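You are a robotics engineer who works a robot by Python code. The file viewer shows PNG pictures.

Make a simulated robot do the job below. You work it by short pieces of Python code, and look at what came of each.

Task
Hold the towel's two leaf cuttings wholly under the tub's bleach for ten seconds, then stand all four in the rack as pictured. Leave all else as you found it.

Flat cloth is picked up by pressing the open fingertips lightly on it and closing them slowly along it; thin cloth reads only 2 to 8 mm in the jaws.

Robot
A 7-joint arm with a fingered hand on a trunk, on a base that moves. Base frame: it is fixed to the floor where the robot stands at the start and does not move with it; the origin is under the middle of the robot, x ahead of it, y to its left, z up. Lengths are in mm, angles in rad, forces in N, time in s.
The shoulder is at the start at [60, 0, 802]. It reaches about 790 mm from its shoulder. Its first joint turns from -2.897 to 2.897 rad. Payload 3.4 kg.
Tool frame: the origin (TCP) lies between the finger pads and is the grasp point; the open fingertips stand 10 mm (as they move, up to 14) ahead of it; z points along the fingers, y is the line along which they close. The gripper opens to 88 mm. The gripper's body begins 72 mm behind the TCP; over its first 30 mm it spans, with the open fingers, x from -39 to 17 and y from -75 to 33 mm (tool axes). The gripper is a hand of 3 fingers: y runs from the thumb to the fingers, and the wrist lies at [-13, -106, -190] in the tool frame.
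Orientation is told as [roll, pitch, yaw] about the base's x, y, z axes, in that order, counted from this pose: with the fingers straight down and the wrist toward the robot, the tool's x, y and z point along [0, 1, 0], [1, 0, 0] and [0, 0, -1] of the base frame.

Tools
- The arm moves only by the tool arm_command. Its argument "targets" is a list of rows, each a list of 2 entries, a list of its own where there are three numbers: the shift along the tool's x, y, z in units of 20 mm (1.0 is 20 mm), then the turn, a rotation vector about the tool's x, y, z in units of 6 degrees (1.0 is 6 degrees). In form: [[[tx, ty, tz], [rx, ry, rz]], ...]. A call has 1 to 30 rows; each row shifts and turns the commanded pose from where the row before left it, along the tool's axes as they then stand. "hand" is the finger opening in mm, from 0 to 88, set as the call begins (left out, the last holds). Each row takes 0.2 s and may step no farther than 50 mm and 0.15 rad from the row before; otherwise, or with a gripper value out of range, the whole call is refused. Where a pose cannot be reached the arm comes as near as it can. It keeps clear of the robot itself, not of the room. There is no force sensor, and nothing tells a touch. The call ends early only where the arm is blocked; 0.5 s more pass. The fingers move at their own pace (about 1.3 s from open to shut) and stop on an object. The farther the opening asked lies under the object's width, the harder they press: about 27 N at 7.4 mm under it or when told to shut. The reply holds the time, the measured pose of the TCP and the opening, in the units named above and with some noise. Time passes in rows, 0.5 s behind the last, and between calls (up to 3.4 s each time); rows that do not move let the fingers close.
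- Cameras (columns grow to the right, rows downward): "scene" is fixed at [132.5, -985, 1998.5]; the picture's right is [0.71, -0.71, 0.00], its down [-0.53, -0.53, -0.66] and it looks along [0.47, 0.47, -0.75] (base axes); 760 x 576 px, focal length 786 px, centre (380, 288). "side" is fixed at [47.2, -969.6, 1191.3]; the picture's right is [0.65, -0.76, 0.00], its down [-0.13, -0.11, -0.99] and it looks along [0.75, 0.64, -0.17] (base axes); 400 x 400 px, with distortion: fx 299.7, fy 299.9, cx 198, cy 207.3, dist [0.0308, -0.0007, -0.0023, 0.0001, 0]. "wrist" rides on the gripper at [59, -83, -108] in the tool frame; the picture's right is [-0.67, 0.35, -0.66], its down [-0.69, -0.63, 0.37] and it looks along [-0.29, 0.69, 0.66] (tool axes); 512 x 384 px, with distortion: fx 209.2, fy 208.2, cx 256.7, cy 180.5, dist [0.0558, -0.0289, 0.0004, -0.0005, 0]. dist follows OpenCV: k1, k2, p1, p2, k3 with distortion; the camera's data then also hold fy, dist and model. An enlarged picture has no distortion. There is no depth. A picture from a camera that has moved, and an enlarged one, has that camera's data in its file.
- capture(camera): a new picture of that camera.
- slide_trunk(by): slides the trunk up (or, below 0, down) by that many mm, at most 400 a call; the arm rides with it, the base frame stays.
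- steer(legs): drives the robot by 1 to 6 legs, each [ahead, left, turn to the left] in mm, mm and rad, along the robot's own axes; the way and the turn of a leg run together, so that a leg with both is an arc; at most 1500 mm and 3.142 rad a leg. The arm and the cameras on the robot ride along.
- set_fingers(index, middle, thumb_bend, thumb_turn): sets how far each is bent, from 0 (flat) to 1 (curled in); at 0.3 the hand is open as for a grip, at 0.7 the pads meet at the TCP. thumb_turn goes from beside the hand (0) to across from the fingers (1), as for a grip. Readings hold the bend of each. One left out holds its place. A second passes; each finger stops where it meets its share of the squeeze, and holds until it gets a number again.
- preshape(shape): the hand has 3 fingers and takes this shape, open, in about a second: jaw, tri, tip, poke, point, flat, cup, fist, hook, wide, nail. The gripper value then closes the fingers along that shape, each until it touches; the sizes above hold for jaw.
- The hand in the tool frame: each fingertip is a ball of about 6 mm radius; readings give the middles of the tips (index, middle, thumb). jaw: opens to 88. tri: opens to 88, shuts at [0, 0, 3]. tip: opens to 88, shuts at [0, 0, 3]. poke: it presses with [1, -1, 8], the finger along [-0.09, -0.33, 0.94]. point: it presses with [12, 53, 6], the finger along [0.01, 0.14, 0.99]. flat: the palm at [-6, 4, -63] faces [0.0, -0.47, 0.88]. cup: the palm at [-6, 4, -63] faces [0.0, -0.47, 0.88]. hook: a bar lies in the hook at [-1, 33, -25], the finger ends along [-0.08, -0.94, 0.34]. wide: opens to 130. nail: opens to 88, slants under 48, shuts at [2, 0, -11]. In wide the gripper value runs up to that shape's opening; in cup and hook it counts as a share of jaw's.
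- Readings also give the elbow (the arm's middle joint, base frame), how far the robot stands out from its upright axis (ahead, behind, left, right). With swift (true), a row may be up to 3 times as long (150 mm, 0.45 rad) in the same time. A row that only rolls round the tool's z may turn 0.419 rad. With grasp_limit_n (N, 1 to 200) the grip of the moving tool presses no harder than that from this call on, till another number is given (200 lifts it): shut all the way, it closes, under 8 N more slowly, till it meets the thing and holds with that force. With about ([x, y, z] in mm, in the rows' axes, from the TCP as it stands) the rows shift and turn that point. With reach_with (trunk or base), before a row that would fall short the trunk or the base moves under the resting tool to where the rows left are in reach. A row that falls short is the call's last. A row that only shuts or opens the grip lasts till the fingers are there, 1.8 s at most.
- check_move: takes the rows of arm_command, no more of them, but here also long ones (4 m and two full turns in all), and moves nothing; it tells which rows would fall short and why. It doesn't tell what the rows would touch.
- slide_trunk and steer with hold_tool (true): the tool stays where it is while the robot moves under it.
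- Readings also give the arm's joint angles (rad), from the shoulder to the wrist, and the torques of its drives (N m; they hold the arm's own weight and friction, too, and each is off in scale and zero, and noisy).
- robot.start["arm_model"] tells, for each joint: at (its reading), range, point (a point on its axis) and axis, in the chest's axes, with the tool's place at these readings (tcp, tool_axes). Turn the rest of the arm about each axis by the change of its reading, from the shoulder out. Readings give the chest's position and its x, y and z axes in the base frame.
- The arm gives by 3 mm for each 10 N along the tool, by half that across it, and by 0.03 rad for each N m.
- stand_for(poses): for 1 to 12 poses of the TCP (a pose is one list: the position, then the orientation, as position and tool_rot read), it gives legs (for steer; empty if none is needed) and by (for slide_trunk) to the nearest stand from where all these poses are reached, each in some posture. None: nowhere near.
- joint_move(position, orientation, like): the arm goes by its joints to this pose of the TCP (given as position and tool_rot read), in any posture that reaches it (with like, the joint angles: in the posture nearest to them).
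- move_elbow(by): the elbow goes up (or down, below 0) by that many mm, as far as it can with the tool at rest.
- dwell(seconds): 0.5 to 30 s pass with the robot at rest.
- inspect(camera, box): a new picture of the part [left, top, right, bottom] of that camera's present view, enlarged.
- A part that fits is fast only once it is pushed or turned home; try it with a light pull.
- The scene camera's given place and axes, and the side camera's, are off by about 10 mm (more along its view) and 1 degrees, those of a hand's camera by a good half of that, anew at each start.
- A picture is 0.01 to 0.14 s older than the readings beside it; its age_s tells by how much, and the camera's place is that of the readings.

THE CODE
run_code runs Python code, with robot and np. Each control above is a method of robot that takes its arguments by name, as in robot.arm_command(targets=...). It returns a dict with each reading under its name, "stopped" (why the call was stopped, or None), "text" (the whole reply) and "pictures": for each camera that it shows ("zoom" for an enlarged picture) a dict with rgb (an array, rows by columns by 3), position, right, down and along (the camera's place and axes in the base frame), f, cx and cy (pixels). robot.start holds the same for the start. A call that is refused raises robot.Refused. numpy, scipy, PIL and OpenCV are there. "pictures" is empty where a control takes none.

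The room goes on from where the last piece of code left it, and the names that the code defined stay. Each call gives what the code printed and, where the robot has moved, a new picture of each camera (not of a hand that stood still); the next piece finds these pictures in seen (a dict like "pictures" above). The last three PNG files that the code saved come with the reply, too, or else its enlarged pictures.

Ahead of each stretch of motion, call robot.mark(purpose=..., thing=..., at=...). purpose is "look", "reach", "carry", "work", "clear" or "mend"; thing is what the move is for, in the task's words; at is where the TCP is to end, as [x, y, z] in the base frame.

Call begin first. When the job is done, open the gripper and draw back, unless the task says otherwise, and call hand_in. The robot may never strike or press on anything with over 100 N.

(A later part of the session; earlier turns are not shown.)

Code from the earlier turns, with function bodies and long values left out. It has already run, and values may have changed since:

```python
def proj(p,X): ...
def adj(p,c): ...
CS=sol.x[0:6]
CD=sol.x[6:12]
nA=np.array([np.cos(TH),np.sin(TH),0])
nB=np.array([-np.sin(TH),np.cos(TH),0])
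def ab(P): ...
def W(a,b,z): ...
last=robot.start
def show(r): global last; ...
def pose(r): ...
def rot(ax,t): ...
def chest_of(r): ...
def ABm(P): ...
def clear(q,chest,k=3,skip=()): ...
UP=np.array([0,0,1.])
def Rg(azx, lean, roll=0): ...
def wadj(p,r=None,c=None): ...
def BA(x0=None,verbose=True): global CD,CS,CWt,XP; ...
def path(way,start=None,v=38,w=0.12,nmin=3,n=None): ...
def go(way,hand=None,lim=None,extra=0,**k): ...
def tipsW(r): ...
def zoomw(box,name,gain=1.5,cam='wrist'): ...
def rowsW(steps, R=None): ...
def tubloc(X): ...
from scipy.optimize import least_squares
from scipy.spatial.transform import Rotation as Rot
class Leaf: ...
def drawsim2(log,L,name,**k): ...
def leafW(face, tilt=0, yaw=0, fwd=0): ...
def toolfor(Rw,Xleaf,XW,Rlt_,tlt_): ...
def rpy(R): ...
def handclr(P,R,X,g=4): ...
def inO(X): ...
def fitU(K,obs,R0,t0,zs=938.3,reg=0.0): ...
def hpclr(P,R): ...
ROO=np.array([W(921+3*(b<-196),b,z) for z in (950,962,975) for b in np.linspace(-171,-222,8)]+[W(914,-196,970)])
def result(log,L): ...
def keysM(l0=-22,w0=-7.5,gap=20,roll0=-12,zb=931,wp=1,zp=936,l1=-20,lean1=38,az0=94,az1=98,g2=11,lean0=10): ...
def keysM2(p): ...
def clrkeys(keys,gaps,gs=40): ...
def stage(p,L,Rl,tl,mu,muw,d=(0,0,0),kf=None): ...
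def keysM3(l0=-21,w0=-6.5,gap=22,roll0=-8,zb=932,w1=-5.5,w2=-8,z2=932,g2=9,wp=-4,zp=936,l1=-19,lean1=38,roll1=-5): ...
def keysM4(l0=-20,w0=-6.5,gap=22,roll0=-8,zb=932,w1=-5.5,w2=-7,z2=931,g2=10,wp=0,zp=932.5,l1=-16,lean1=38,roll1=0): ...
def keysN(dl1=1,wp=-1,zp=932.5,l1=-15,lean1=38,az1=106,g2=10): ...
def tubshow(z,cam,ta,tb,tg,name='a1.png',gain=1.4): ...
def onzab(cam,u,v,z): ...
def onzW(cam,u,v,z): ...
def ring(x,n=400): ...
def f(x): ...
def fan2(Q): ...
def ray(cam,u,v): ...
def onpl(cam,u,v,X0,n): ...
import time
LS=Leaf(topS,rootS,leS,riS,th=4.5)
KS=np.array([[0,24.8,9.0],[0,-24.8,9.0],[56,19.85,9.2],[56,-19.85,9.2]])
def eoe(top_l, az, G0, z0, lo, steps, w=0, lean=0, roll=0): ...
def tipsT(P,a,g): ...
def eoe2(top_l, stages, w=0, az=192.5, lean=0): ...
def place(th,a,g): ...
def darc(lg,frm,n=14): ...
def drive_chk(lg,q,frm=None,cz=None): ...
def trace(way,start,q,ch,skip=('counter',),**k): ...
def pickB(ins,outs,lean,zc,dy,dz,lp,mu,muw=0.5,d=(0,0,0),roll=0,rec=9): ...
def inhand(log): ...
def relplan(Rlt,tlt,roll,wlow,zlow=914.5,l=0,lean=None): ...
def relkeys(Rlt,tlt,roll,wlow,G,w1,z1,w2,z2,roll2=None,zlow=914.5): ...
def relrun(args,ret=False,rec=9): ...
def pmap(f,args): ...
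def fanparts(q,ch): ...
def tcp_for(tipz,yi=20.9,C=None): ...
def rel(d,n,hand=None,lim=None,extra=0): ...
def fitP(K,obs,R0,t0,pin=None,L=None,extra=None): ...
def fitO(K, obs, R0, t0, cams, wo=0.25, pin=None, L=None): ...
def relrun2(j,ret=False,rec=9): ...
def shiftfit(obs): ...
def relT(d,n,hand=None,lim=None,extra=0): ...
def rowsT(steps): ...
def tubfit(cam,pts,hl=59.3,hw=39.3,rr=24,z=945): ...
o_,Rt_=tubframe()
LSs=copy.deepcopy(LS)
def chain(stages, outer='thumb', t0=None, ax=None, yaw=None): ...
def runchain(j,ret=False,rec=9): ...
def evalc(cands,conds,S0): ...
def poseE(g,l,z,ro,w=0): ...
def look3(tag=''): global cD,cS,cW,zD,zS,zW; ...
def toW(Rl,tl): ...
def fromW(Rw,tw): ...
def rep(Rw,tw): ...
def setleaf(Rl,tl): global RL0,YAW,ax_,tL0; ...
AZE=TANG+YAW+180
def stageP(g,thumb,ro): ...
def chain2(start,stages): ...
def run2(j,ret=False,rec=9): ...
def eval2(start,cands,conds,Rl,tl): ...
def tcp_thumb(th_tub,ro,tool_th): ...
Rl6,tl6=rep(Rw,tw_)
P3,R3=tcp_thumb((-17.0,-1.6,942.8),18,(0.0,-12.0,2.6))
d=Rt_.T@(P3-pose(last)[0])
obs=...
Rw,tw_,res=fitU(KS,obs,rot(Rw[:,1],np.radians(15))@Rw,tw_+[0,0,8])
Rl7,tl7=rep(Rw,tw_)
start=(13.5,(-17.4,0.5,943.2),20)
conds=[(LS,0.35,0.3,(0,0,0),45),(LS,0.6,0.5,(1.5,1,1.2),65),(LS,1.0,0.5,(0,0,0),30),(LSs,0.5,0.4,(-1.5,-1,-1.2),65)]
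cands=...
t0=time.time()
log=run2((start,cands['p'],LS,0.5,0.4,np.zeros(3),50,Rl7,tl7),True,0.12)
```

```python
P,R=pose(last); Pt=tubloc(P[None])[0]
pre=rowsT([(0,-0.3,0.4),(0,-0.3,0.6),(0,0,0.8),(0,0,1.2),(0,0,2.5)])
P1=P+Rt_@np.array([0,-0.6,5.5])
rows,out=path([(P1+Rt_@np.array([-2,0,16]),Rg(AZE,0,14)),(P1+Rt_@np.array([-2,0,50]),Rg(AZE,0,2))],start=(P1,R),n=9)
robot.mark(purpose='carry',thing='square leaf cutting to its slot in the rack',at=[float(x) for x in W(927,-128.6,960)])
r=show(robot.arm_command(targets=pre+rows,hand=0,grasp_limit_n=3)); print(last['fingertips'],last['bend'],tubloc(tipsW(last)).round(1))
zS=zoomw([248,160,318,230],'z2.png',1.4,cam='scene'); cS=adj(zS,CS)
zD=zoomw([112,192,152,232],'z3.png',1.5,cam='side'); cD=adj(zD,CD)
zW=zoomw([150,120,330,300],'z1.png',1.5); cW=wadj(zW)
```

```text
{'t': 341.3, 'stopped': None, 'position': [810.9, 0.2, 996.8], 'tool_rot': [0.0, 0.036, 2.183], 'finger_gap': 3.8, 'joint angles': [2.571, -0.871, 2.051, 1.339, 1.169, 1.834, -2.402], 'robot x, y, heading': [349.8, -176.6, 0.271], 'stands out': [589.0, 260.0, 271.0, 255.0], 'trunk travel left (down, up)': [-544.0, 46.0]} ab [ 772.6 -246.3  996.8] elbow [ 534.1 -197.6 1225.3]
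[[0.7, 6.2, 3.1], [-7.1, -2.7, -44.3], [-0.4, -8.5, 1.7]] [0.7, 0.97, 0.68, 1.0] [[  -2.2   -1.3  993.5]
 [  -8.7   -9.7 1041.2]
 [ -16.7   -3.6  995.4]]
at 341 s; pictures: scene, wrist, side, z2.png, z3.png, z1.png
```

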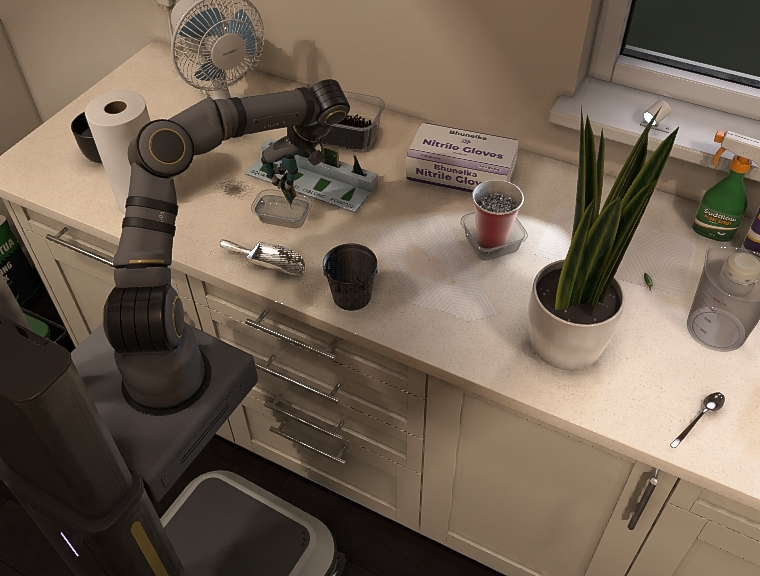

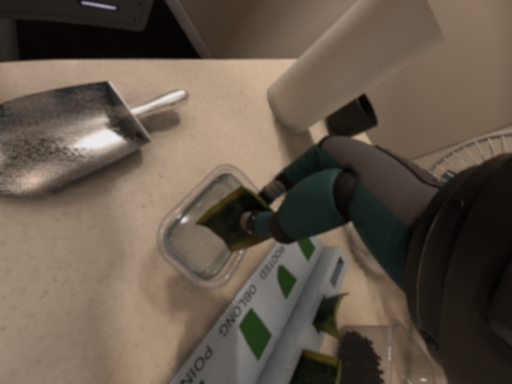

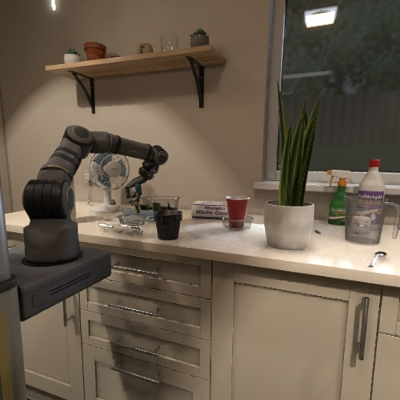

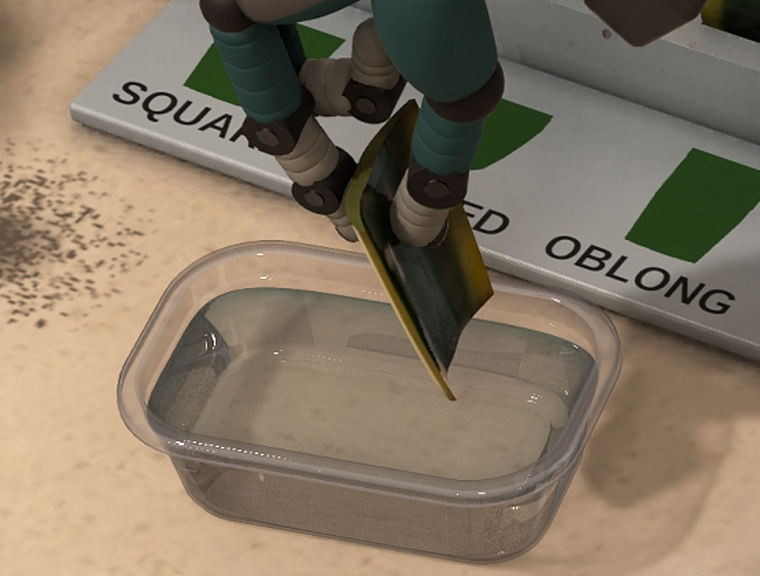

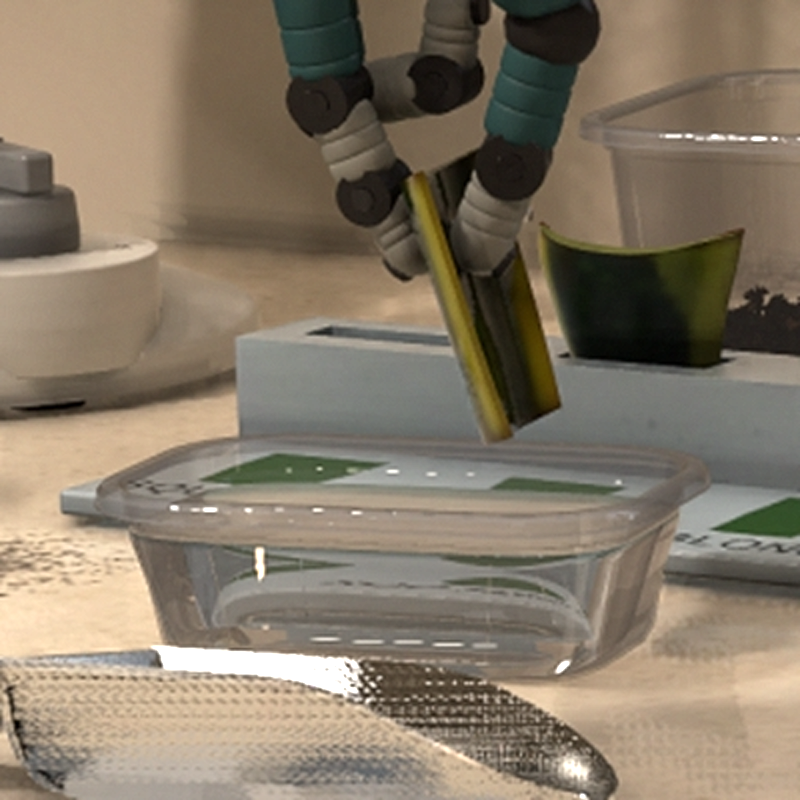

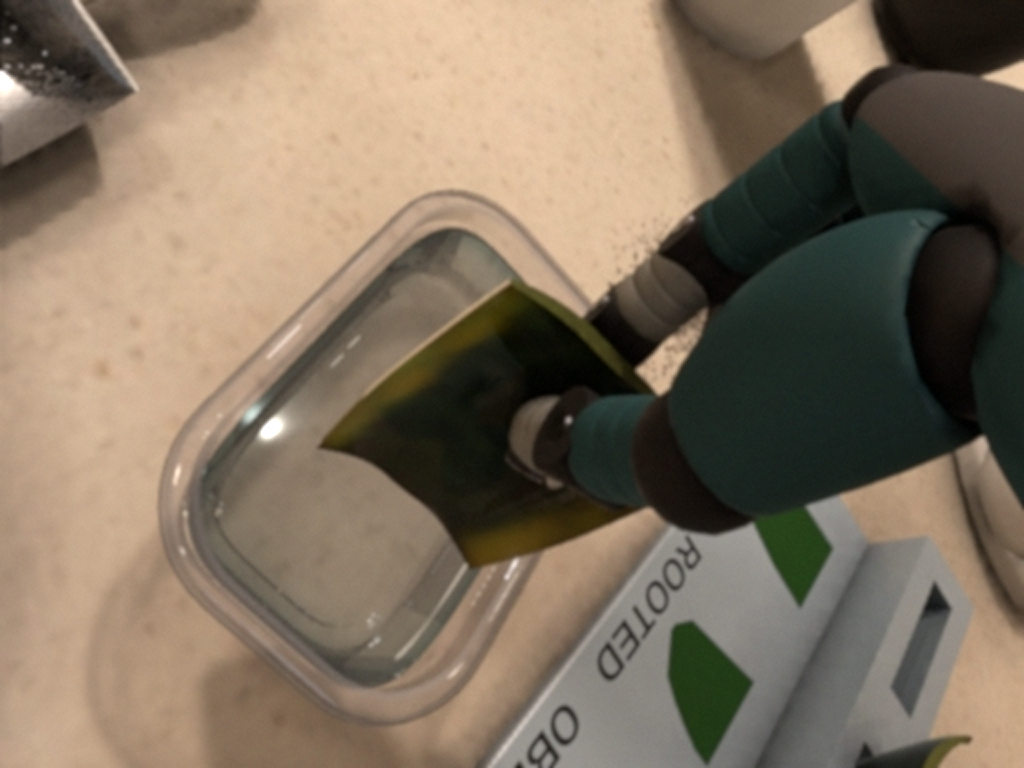

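```python
P,R=pose(last); tw=tipsW(last); pin=(tw[0]+tw[2])/2
R0_=rot(Rw[:,1],np.radians(35))@Rw; t0_=pin-R0_@[15,0,2.2]
obs=[(0,cS,415,99,1),(1,cS,362,233,.5),(2,cS,493,293,1),(3,cS,456,400,1),(0,cD,475,152,1),(1,cD,425,174,1),(2,cD,561,406,1),(3,cD,512,438,1),(1,cW,510,283,1),(3,cW,321,446,1),(2,cW,472,567,1)]
Rw,tw_=fitO(KS,obs,R0_,t0_,[cS,cD],0.3,pin,LS)
Rlt,tlt=R.T@Rw,R.T@(tw_-P); print(np.array2string(Rlt,precision=3),tlt.round(1),'pinch',(Rw.T@(pin-tw_)).round(1))
print({k:ab(v).tolist() for k,v in XP.items() if k[:2] in('s1','s2')})
SA,SB,ZT,ZF=926.75,-128.6,942.9,919.6
for face in (-1,):
    Rl_w=leafW(face); PI,RI=toolfor(Rl_w,[56,0,4.6],W(SA,SB,ZF),Rlt,tlt); print(ab(PI),np.round(rpy(RI),2),'tool z',ABm(RI[:,2][None]).round(2),'y',ABm(RI[:,1][None]).round(2))
    print('ROO clr',handclr(PI,RI,ROO,4),handclr(PI,RI,ROO,30))
    way=[(P+(PI-P)*[0.3,0.3,0]+[0,0,22],Rg(165,0,-3)),(PI+[0,0,58]-nA*25,rot(UP,np.radians(15))@RI),(PI+[0,0,37],RI)]
    q2=trace(way,pose(last),np.array(last['joint angles']),chest_of(last),skip=('counter','tub','rack'),w=0.12,v=30)
    q3=trace([(PI,RI)],way[-1],q2,chest_of(last),skip=('counter','tub','rack')); print(clear(q3,chest_of(last),4,('counter',)))
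    rows,out=path(way,w=0.12,v=30)
    print([round(float(np.min(np.linalg.norm(((LS.V@Rlt.T+tlt)@r_.T+p_)[:,None]-ROO[None],axis=2)))) for p_,r_ in out],[round(float(((LS.V@Rlt.T+tlt)@r_.T+p_)[:,2].min())) for p_,r_ in out])
```

```text
res [-0.8  0.2  0.4 -0.2 -0.   0.1  0.5 -0.2  1.4 -1.  -0.7  0.1 -0.7  0.7  0.1  0.3  0.4 -0.3 -0.4  0.5  0.  -0.   0.3  0.2 -0.   0.  -0. ] off [ 0.7 -0.2  0.1 -0.1]
[[ 0.016 -0.998 -0.055]
 [-0.25   0.049 -0.967]
 [ 0.968  0.03  -0.249]] [  3.2   5.8 -13.3] pinch [16.9  3.1  3. ]
{'s1a': [921.0304985883884, -104.34776333543157, 942.9477177909665], 's1c': [932.2586363396949, -152.9009543278286, 942.9632954524044], 's2a': [919.6360987349475, -175.68195138531829, 944.0257266447969], 's2c': [934.1243610514961, -214.7199195814926, 942.819802738696], 's2b': [934.2037074430534, -175.14296292988797, 943.1985168391815], 's2d': [920.3740010363553, -214.76013556626796, 942.8940879016025]}
[ 928.8 -131.9  961.3] [-0.  -0.2  0.3] tool z [[ 0.2 -0.  -1. ]] y [[ 1.  -0.1  0.2]]
ROO clr (np.float64(28.5), np.float64(56.7)) (np.float64(28.5), np.float64(56.7))
18 rows (41, 'soil', 23) err 0.1 margin 0.18 [1.98, -1.13, 1.75, 1.47, 1.41, 0.59, -0.4] elbow [472.0, -78.0, 1177.0]
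3 rows (14, 'soil', 23) err 0.0 margin 0.31 [1.99, -1.16, 1.82, 1.5, 1.49, 0.51, -0.48] elbow [475.0, -76.0, 1167.0]
[(14, 'soil', 23), (42, 'rack', 22), (66, 'roll', 9), (86, 'tub', 22)]
[126, 119, 110, 101, 92, 83, 73, 65, 57, 51, 49, 42, 37, 33, 28, 22, 19, 19] [959, 964, 970, 975, 977, 978, 978, 978, 978, 978, 978, 978, 978, 978, 977, 969, 960, 957]
at 341 s; pictures: none, as the robot has not moved
```

```python
robot.mark(purpose='carry',thing='square leaf cutting to its slot in the rack',at=[float(x) for x in PI])
r=go(way,w=0.12,v=30)
def lookR():
    global zS,zD,zW,cS,cD,cW
    zS=zoomw([254,112,310,162],'z2.png',1.5,cam='scene'); cS=adj(zS,CS)
    zD=zoomw([118,186,150,218],'z3.png',1.5,cam='side'); cD=adj(zD,CD)
    zW=zoomw([150,140,290,280],'z1.png',1.6); cW=wadj(zW)
    P,R=pose(last); XL=(KS@Rlt.T+tlt)@R.T+P; SL=np.array([W(921,-104.3,ZT),W(932.4,-104.3,ZT),W(932.4,-152.9,ZT),W(921,-152.9,ZT)])
    for c in (cW,cS,cD): print('leaf',[proj(c,x).round().tolist() for x in XL],'slot',[proj(c,x).round().tolist() for x in SL])
lookR()
```

```text
{'t': 345.5, 'stopped': None, 'position': [924.9, 157.8, 997.4], 'tool_rot': [-0.012, -0.248, 0.258], 'finger_gap': 3.8, 'joint angles': [1.984, -1.126, 1.749, 1.47, 1.414, 0.595, -0.408], 'robot x, y, heading': [349.8, -176.6, 0.271], 'stands out': [670.0, 260.0, 277.0, 255.0], 'trunk travel left (down, up)': [-544.0, 46.0]} ab [ 929.1 -130.9  997.4] elbow [ 472.4  -79.3 1176.3]
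miss [ 0.3  1.  -0.9] [0.2 0.3 0.1] tips [[0.7, 6.2, 3.1], [-7.1, -2.7, -44.3], [-0.4, -8.5, 1.7]] [0.7, 0.97, 0.68, 1.0]
leaf [[856.0, 482.0], [598.0, 238.0], [551.0, 606.0], [354.0, 453.0]] slot [[282.0, 481.0], [315.0, 427.0], [540.0, 600.0], [522.0, 659.0]]
leaf [[403.0, 142.0], [174.0, 66.0], [409.0, 383.0], [230.0, 322.0]] slot [[220.0, 376.0], [253.0, 342.0], [470.0, 415.0], [438.0, 450.0]]
leaf [[440.0, 218.0], [216.0, 202.0], [423.0, 515.0], [244.0, 499.0]] slot [[227.0, 567.0], [263.0, 558.0], [481.0, 576.0], [446.0, 586.0]]
at 345 s; pictures: scene, wrist, side, z2.png, z3.png, z1.png
```

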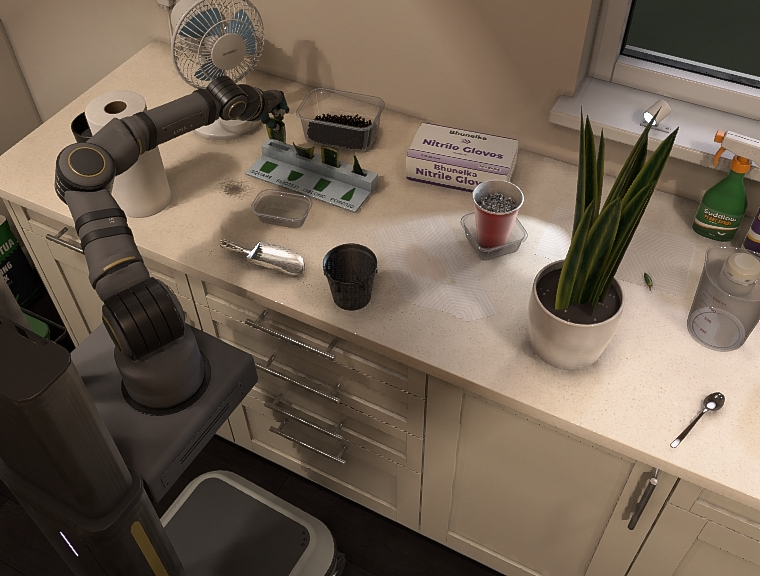

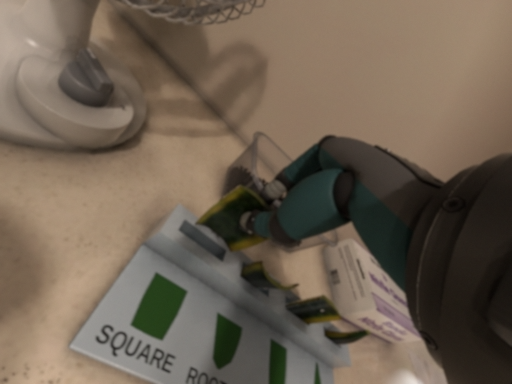

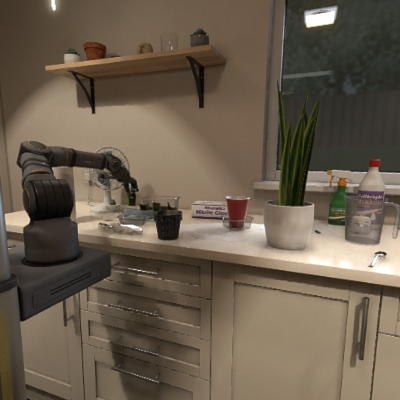

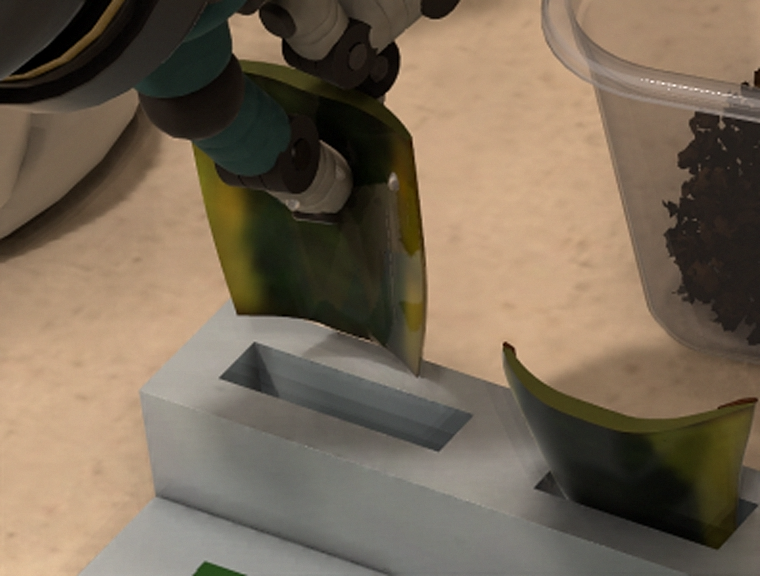

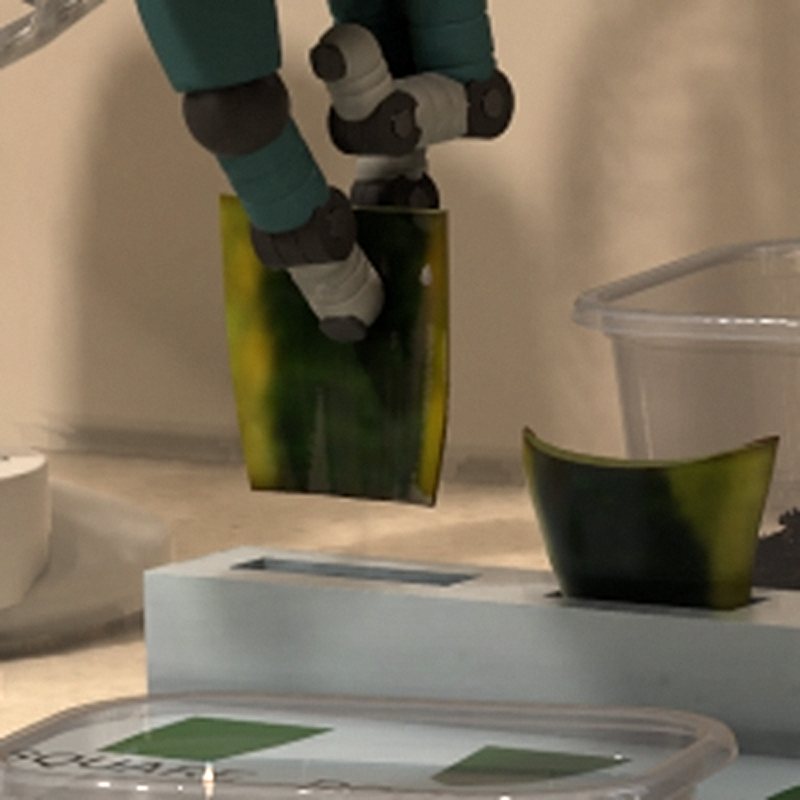

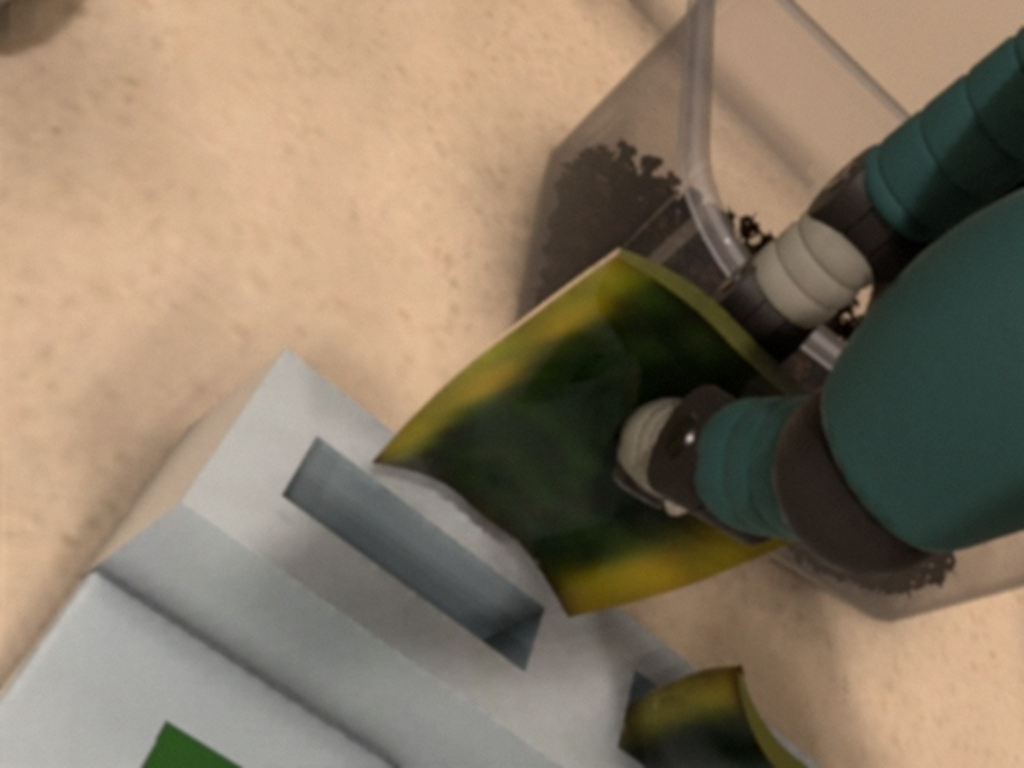

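```python
def fitslot(so,lo,Rw0,tw0,x0=(926.7,-128.6,0,5.7,24.3,942.9),fix=False):
    cams=[cW,cS,cD]
    def corners(x):
        c,s=np.cos(np.radians(x[2])),np.sin(np.radians(x[2])); return np.array([W(x[0]+c*u*x[3]-s*v*x[4],x[1]+s*u*x[3]+c*v*x[4],x[5]) for u,v in ((-1,1),(1,1),(1,-1),(-1,-1))])
    def f(x):
        R_=Rot.from_rotvec(x[:3]).as_matrix()@Rw0; t_=tw0+x[3:6]; SL=corners(x[6:12]); res=[]
        for K_,oo in ((SL,so),(KS@R_.T+t_,lo)):
            for i,k,u,v in oo:
                cam=cams[k]; X=K_[i]; pr=proj(cam,X); sc=np.linalg.norm(X-np.array(cam['position']))/cam['f']; of=x[12+2*k:14+2*k]
                res+=[(pr[0]-u)*sc+of[0],(pr[1]-v)*sc+of[1]]
        return np.r_[res,x[12:14]*0.1,x[14:]*0.25,(x[6:12]-np.array(x0))*(3 if fix else 0.01)]
    o=least_squares(f,np.r_[np.zeros(6),x0,np.zeros(6)],diff_step=1e-4); x=o.x
    print('res',np.round(o.fun[:2*(len(so)+len(lo))],1)); print('slot',x[6:12].round(2),'off',x[12:].round(1))
    return Rot.from_rotvec(x[:3]).as_matrix()@Rw0,tw0+x[3:6],x[6:12]
so=[(0,0,283,495),(1,0,317,436),(2,0,543,608),(3,0,526,671),(0,1,219,378),(1,1,255,341),(2,1,473,415),(3,1,439,451),(0,2,232,567),(1,2,264,559),(2,2,478,576),(3,2,450,586)]
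lo=[(1,0,619,250),(3,0,374,462),(2,0,568,615),(0,1,412,138),(2,1,419,377),(3,1,237,314),(0,2,446,210),(1,2,220,196),(2,2,434,506),(3,2,252,490)]
P,R=pose(last); Rw,tw_,SLX=fitslot(so,lo,R@Rlt,P+R@tlt)
def leafrep(Rw,tw_):
    print('corners',ABm(KS@Rw.T+tw_).round(1).tolist()); print('keel',ABm(np.array([[0,0,0],[56,0,0]])@Rw.T+tw_).round(1).tolist())
    Rt_w=leafW(-1,yaw=SLX[2]); rv=np.degrees(Rot.from_matrix(Rt_w@Rw.T).as_rotvec()); print('turn needed (a,b,z)',ABm(rv[None]).round(1))
    c=Rw@[45,0,4.6]+tw_; print('centre at l=45',ab(c),'slot',SLX[:2].round(1))
leafrep(Rw,tw_)
```

```text
res [ 0.1 -0.1  0.   0.2  0.1  0.2 -0.2 -0.2  0.4 -0.1 -0.   0.4 -0.1 -0.   0.  -0.2 -0.7  0.1  0.1 -0.2  0.8  0.1 -0.5  0.   0.1  0.2 -0.3 -0.   0.2 -0.2 -0.5 -0.1 -0.1 -0.2  0.2  0.3  0.3  0.   0.2
 -0.4 -0.3  0.2  0.1  0.2]
slot [ 924.5 -130.3    0.3    5.8   24.2  944.1] off [-0.9 -0.6  0.2 -0.6  0.1  0.8]
corners [[920.3, -155.6, 1014.4], [919.9, -106.0, 1014.7], [920.9, -150.3, 958.4], [920.7, -110.6, 958.7]]
keel [[929.1, -130.7, 1014.7], [930.0, -130.4, 958.7]]
turn needed (a,b,z) [[-0.3  0.9 -0. ]]
centre at l=45 [ 925.2 -130.5  969.6] slot [ 924.5 -130.3]
at 345 s; pictures: none, as the robot has not moved
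```

```python
def nudge(da,db,dz,rv=(0,0,0),about=None,n=3,hand=None):
    P,R=pose(last); dR=Rot.from_rotvec(np.radians(rv[0]*nA+rv[1]*nB+rv[2]*UP)).as_matrix(); C=P if about is None else about
    P2=C+dR@(P-C)+da*nA+db*nB+dz*UP; return go([(P2,dR@R)],n=n,hand=hand)
Rlt,tlt=R.T@Rw,R.T@(tw_-P)
r=nudge(-1.1,0.1,-12.0,(-0.3,0.9,0),about=Rw@[56,0,4.6]+tw_,n=4); lookR()
```

```text
{'t': 346.7, 'stopped': None, 'position': [922.6, 158.2, 988.2], 'tool_rot': [-0.018, -0.241, 0.259], 'finger_gap': 3.8, 'joint angles': [1.981, -1.138, 1.765, 1.478, 1.422, 0.581, -0.415], 'robot x, y, heading': [349.8, -176.6, 0.271], 'stands out': [669.0, 260.0, 279.0, 255.0], 'trunk travel left (down, up)': [-544.0, 46.0]} ab [ 927.  -129.8  988.2] elbow [ 472.2  -77.4 1174.6]
miss [-1.6  0.8  2.9] [ 0.1 -0.5 -0. ] tips [[0.7, 6.2, 3.1], [-7.1, -2.7, -44.3], [-0.4, -8.5, 1.7]] [0.7, 0.97, 0.68, 1.0]
leaf [[905.0, 521.0], [643.0, 273.0], [585.0, 637.0], [386.0, 484.0]] slot [[337.0, 465.0], [368.0, 410.0], [593.0, 590.0], [576.0, 650.0]]
leaf [[402.0, 186.0], [173.0, 112.0], [411.0, 424.0], [232.0, 364.0]] slot [[220.0, 376.0], [253.0, 342.0], [470.0, 415.0], [438.0, 450.0]]
leaf [[437.0, 255.0], [210.0, 240.0], [422.0, 552.0], [242.0, 537.0]] slot [[227.0, 567.0], [263.0, 558.0], [481.0, 576.0], [446.0, 586.0]]
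at 347 s; pictures: scene, wrist, side, z2.png, z3.png, z1.png
```

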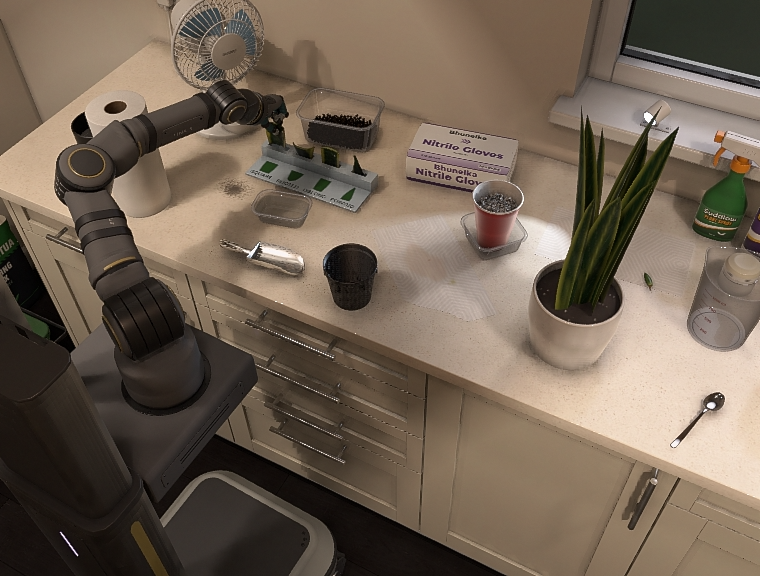

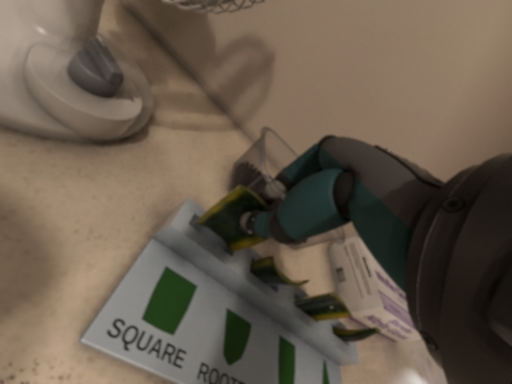

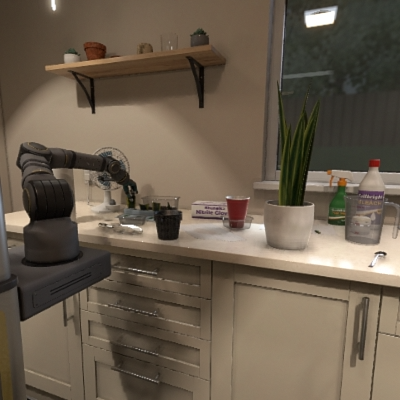

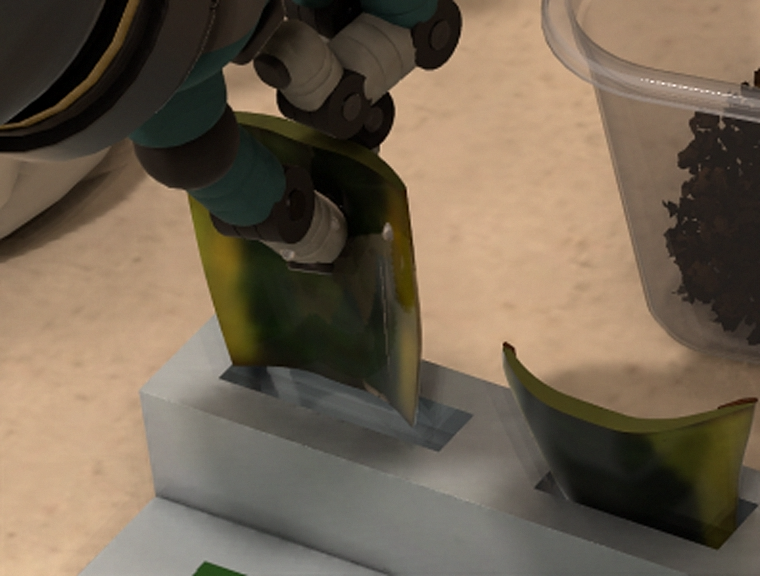

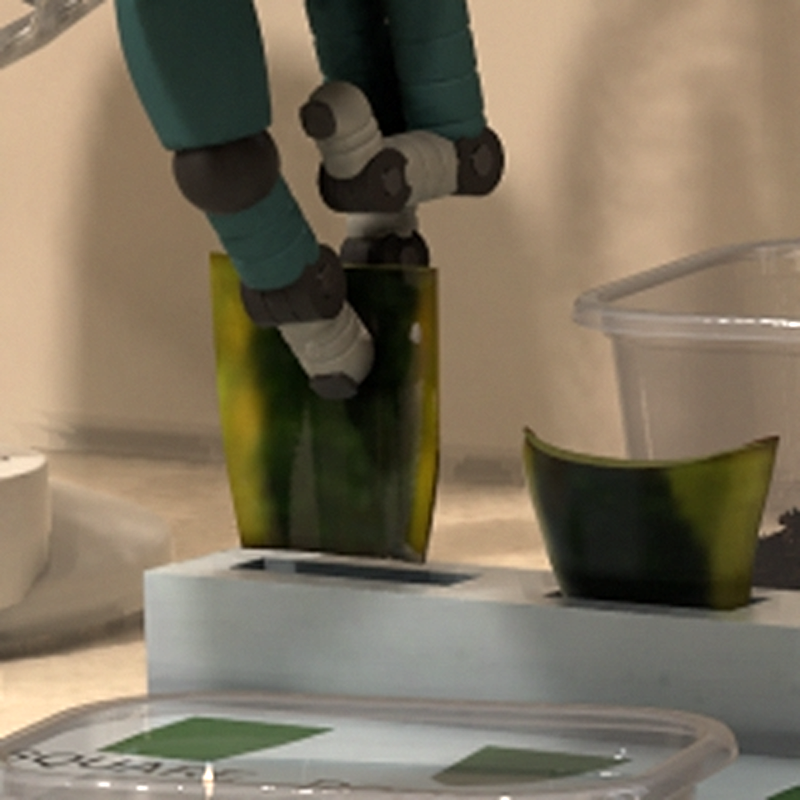

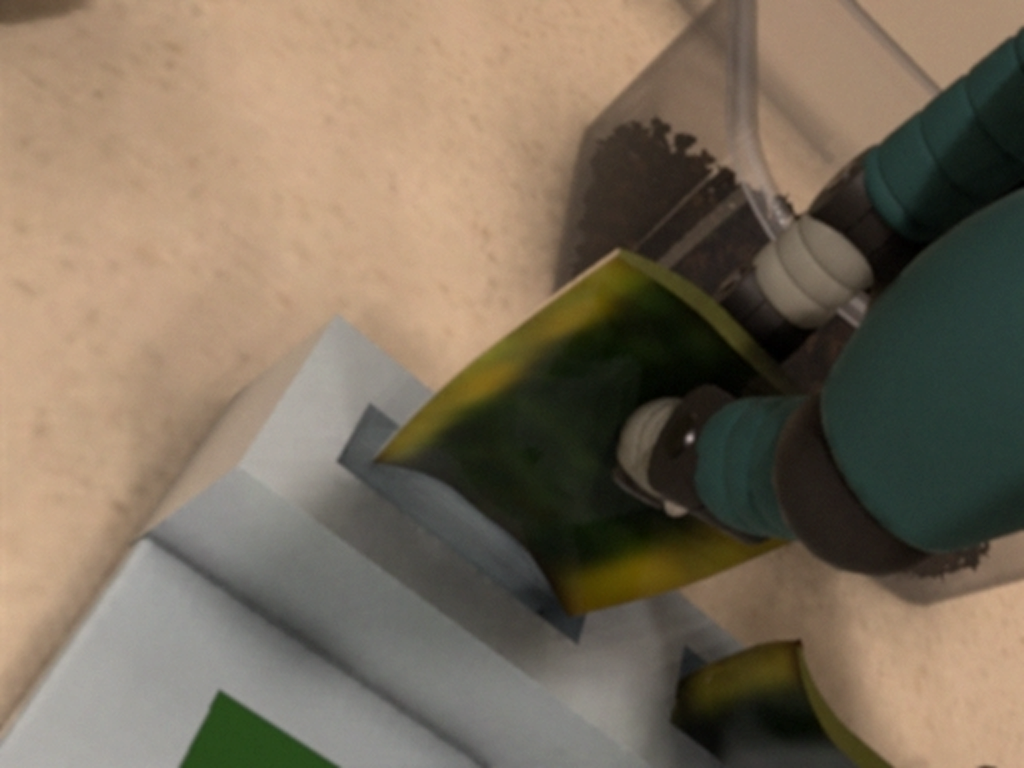

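```python
so=[(0,0,338,461),(1,0,370,403),(3,0,578,644),(0,1,219,378),(1,1,255,341),(2,1,473,415),(3,1,439,451),(0,2,232,567),(1,2,264,559),(2,2,478,576),(3,2,450,586)]
lo=[(1,0,619,250),(3,0,374,462),(2,0,568,615),(0,1,406,189),(2,1,414,427),(3,1,233,365),(0,2,437,268),(1,2,210,253),(2,2,425,563),(3,2,243,548)]
P,R=pose(last); Rw,tw_,SL2=fitslot(so,lo,R@Rlt,P+R@tlt,x0=SLX,fix=True); leafrep(Rw,tw_)
```

```text
res [-0.1 -0.1 -0.2  0.   0.1  0.1  0.4 -0.1 -0.   0.5 -0.2  0.  -0.  -0.2 -0.6 -0.   0.2 -0.3  0.8  0.  -0.5 -0.1  0.3  0.  -0.5 -0.   0.3 -0.  -0.3  0.  -0.  -0.4  0.2  0.2  0.1  0.   0.1 -0.1 -0.2
  0.3  0.1  0.2]
slot [ 924.5 -130.3    0.3    5.8   24.1  944.1] off [-1.2 -3.3  0.2 -0.6  0.1  0.8]
corners [[918.7, -154.2, 1003.6], [918.1, -104.6, 1003.8], [919.4, -149.1, 947.7], [918.9, -109.4, 947.8]]
keel [[927.4, -129.3, 1003.9], [928.4, -129.1, 947.9]]
turn needed (a,b,z) [[-0.2  1.  -0.4]]
centre at l=45 [ 923.6 -129.2  958.8] slot [ 924.5 -130.3]
at 347 s; pictures: none, as the robot has not moved
```

```python
r=show(robot.arm_command(targets=rowsW([(0.8,-0.9,-1.0),(0.2,-0.3,-2.0),(0,0,-3.5),(0,0,-3.5),(0,0,-3.5)]))); print(last['fingertips']); lookR()
```

```text
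{'t': 348.1, 'stopped': None, 'position': [925.7, 157.0, 973.4], 'tool_rot': [-0.018, -0.241, 0.259], 'finger_gap': 3.8, 'joint angles': [1.991, -1.148, 1.796, 1.487, 1.452, 0.552, -0.445], 'robot x, y, heading': [349.8, -176.6, 0.271], 'stands out': [670.0, 260.0, 279.0, 255.0], 'trunk travel left (down, up)': [-544.0, 46.0]} ab [ 929.6 -131.9  973.4] elbow [ 472.9  -77.8 1171.8]
[[0.7, 6.2, 3.1], [-7.1, -2.7, -44.3], [-0.4, -8.5, 1.7]]
leaf [[900.0, 502.0], [642.0, 259.0], [587.0, 619.0], [391.0, 467.0]] slot [[385.0, 411.0], [415.0, 356.0], [645.0, 547.0], [630.0, 607.0]]
leaf [[428.0, 248.0], [200.0, 173.0], [436.0, 482.0], [258.0, 422.0]] slot [[220.0, 376.0], [253.0, 342.0], [470.0, 415.0], [438.0, 450.0]]
leaf [[456.0, 333.0], [230.0, 317.0], [441.0, 629.0], [262.0, 613.0]] slot [[227.0, 567.0], [263.0, 558.0], [481.0, 576.0], [446.0, 586.0]]
at 348 s; pictures: scene, wrist, side, z2.png, z3.png, z1.png
```

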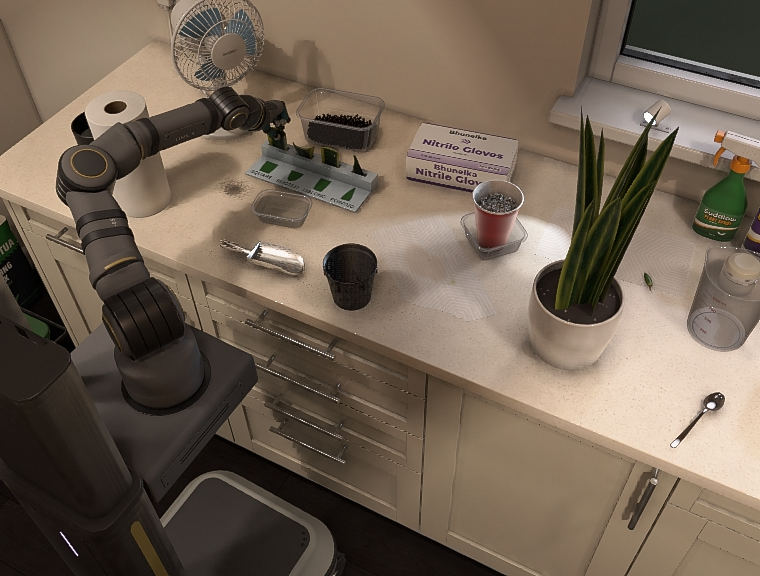

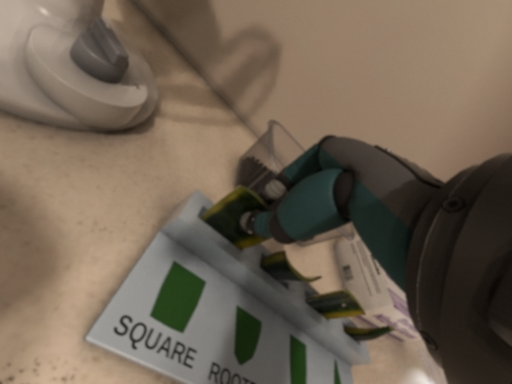

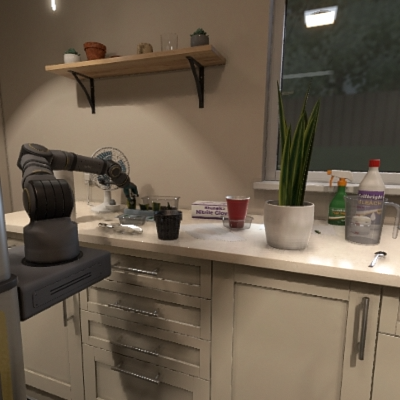

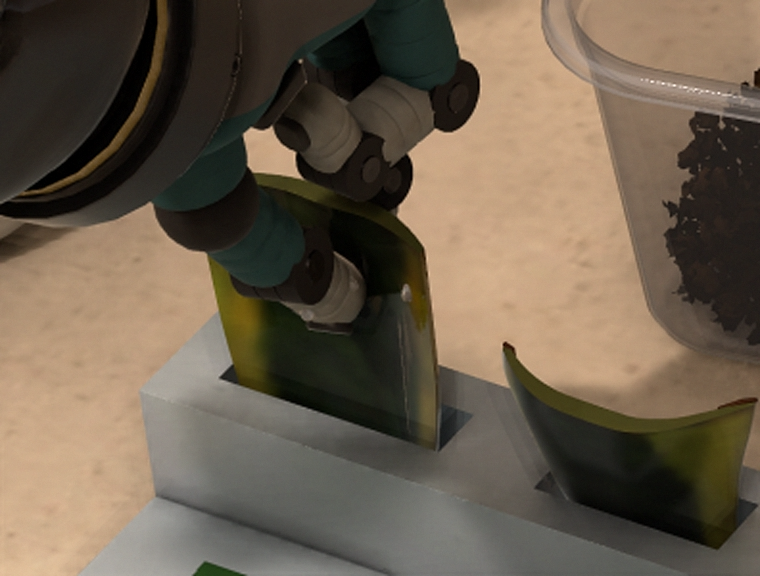

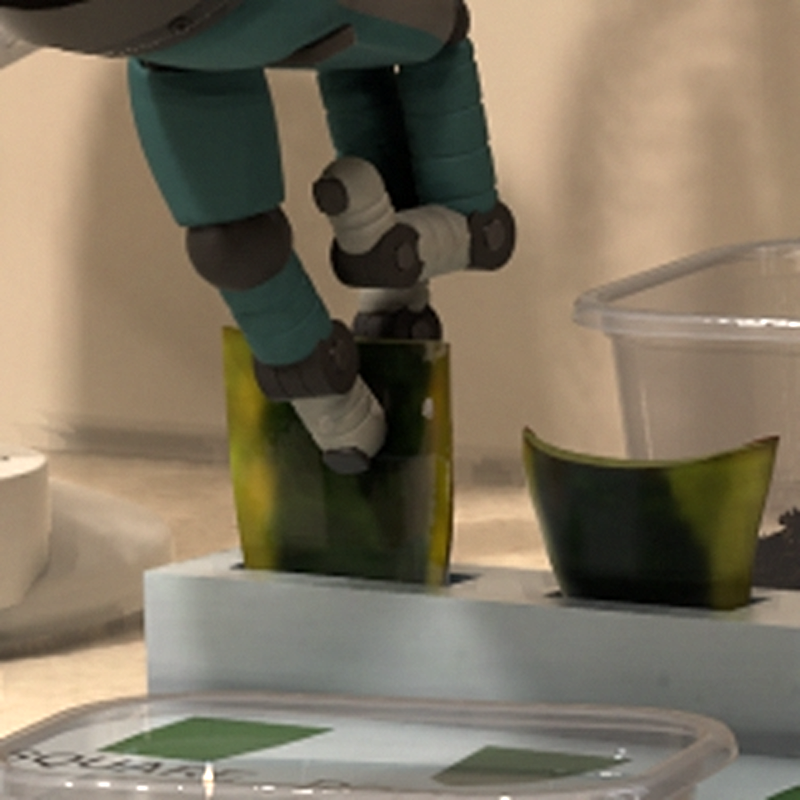

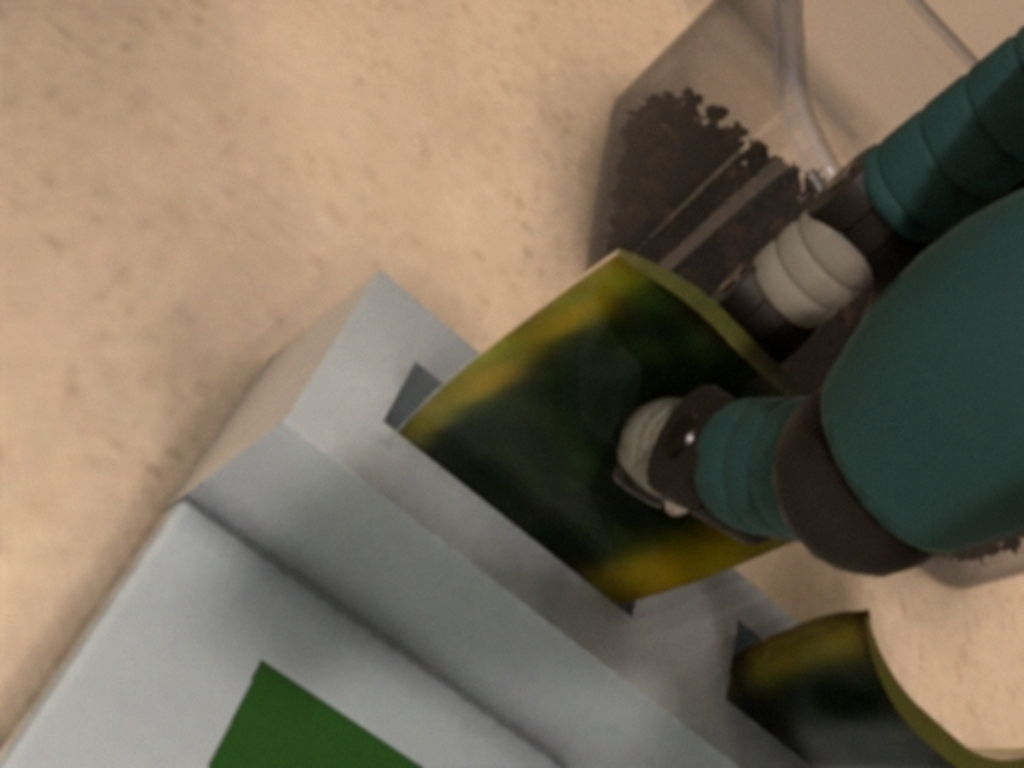

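```python
so=[(0,0,386,421),(1,0,416,362),(3,0,632,616),(0,1,219,378),(2,1,473,415),(3,1,439,451),(0,2,232,567),(2,2,478,576),(3,2,450,586)]
lo=[(1,0,619,250),(3,0,374,462),(2,0,568,615),(0,1,426,248),(0,2,450,342),(1,2,223,326)]
P,R=pose(last); Rw,tw_,SL2=fitslot(so,lo,R@Rlt,P+R@tlt,x0=SLX,fix=True); leafrep(Rw,tw_)
```

```text
res [-0.  -0.1 -0.   0.2  0.1 -0.1  0.5 -0.  -0.2  0.1  0.1 -0.1 -0.7 -0.   0.8  0.  -0.5 -0.   0.1  0.1 -0.4  0.1  0.3 -0.2 -0.4  0.1  0.2  0.   0.3 -0. ]
slot [ 924.5 -130.3    0.3    5.8   24.2  944.1] off [-1.2 -1.   0.2 -0.5  0.1  0.8]
corners [[920.6, -155.5, 989.7], [920.1, -105.9, 989.8], [920.6, -150.5, 933.7], [920.2, -110.8, 933.8]]
keel [[929.3, -130.6, 989.8], [929.6, -130.5, 933.8]]
turn needed (a,b,z) [[-0.   0.3 -0.2]]
centre at l=45 [ 924.9 -130.6  944.8] slot [ 924.5 -130.3]
at 348 s; pictures: none, as the robot has not moved
```

```python
r=show(robot.arm_command(targets=rowsW([(-0.1,0.3,-3.0),(0,0,-3.2),(0,0,-2.6),(0,0,-2.0),(0,0,-1.3)]))); print(last['fingertips']); lookR()
```

```text
{'t': 349.3, 'stopped': None, 'position': [922.8, 157.3, 961.2], 'tool_rot': [-0.018, -0.241, 0.259], 'finger_gap': 3.8, 'joint angles': [1.993, -1.157, 1.82, 1.497, 1.478, 0.525, -0.466], 'robot x, y, heading': [349.8, -176.6, 0.271], 'stands out': [669.0, 260.0, 280.0, 255.0], 'trunk travel left (down, up)': [-544.0, 46.0]} ab [ 926.9 -130.7  961.2] elbow [ 476.   -75.6 1167.7]
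[[0.7, 6.2, 3.1], [-7.1, -2.7, -44.3], [-0.4, -8.5, 1.7]]
leaf [[892.0, 516.0], [633.0, 272.0], [578.0, 630.0], [381.0, 479.0]] slot [[444.0, 376.0], [471.0, 322.0], [701.0, 521.0], [689.0, 580.0]]
leaf [[421.0, 308.0], [195.0, 233.0], [430.0, 540.0], [253.0, 480.0]] slot [[220.0, 376.0], [253.0, 342.0], [470.0, 415.0], [438.0, 450.0]]
leaf [[444.0, 400.0], [219.0, 383.0], [430.0, 695.0], [250.0, 679.0]] slot [[227.0, 567.0], [263.0, 558.0], [481.0, 576.0], [446.0, 586.0]]
at 349 s; pictures: scene, wrist, side, z2.png, z3.png, z1.png
```

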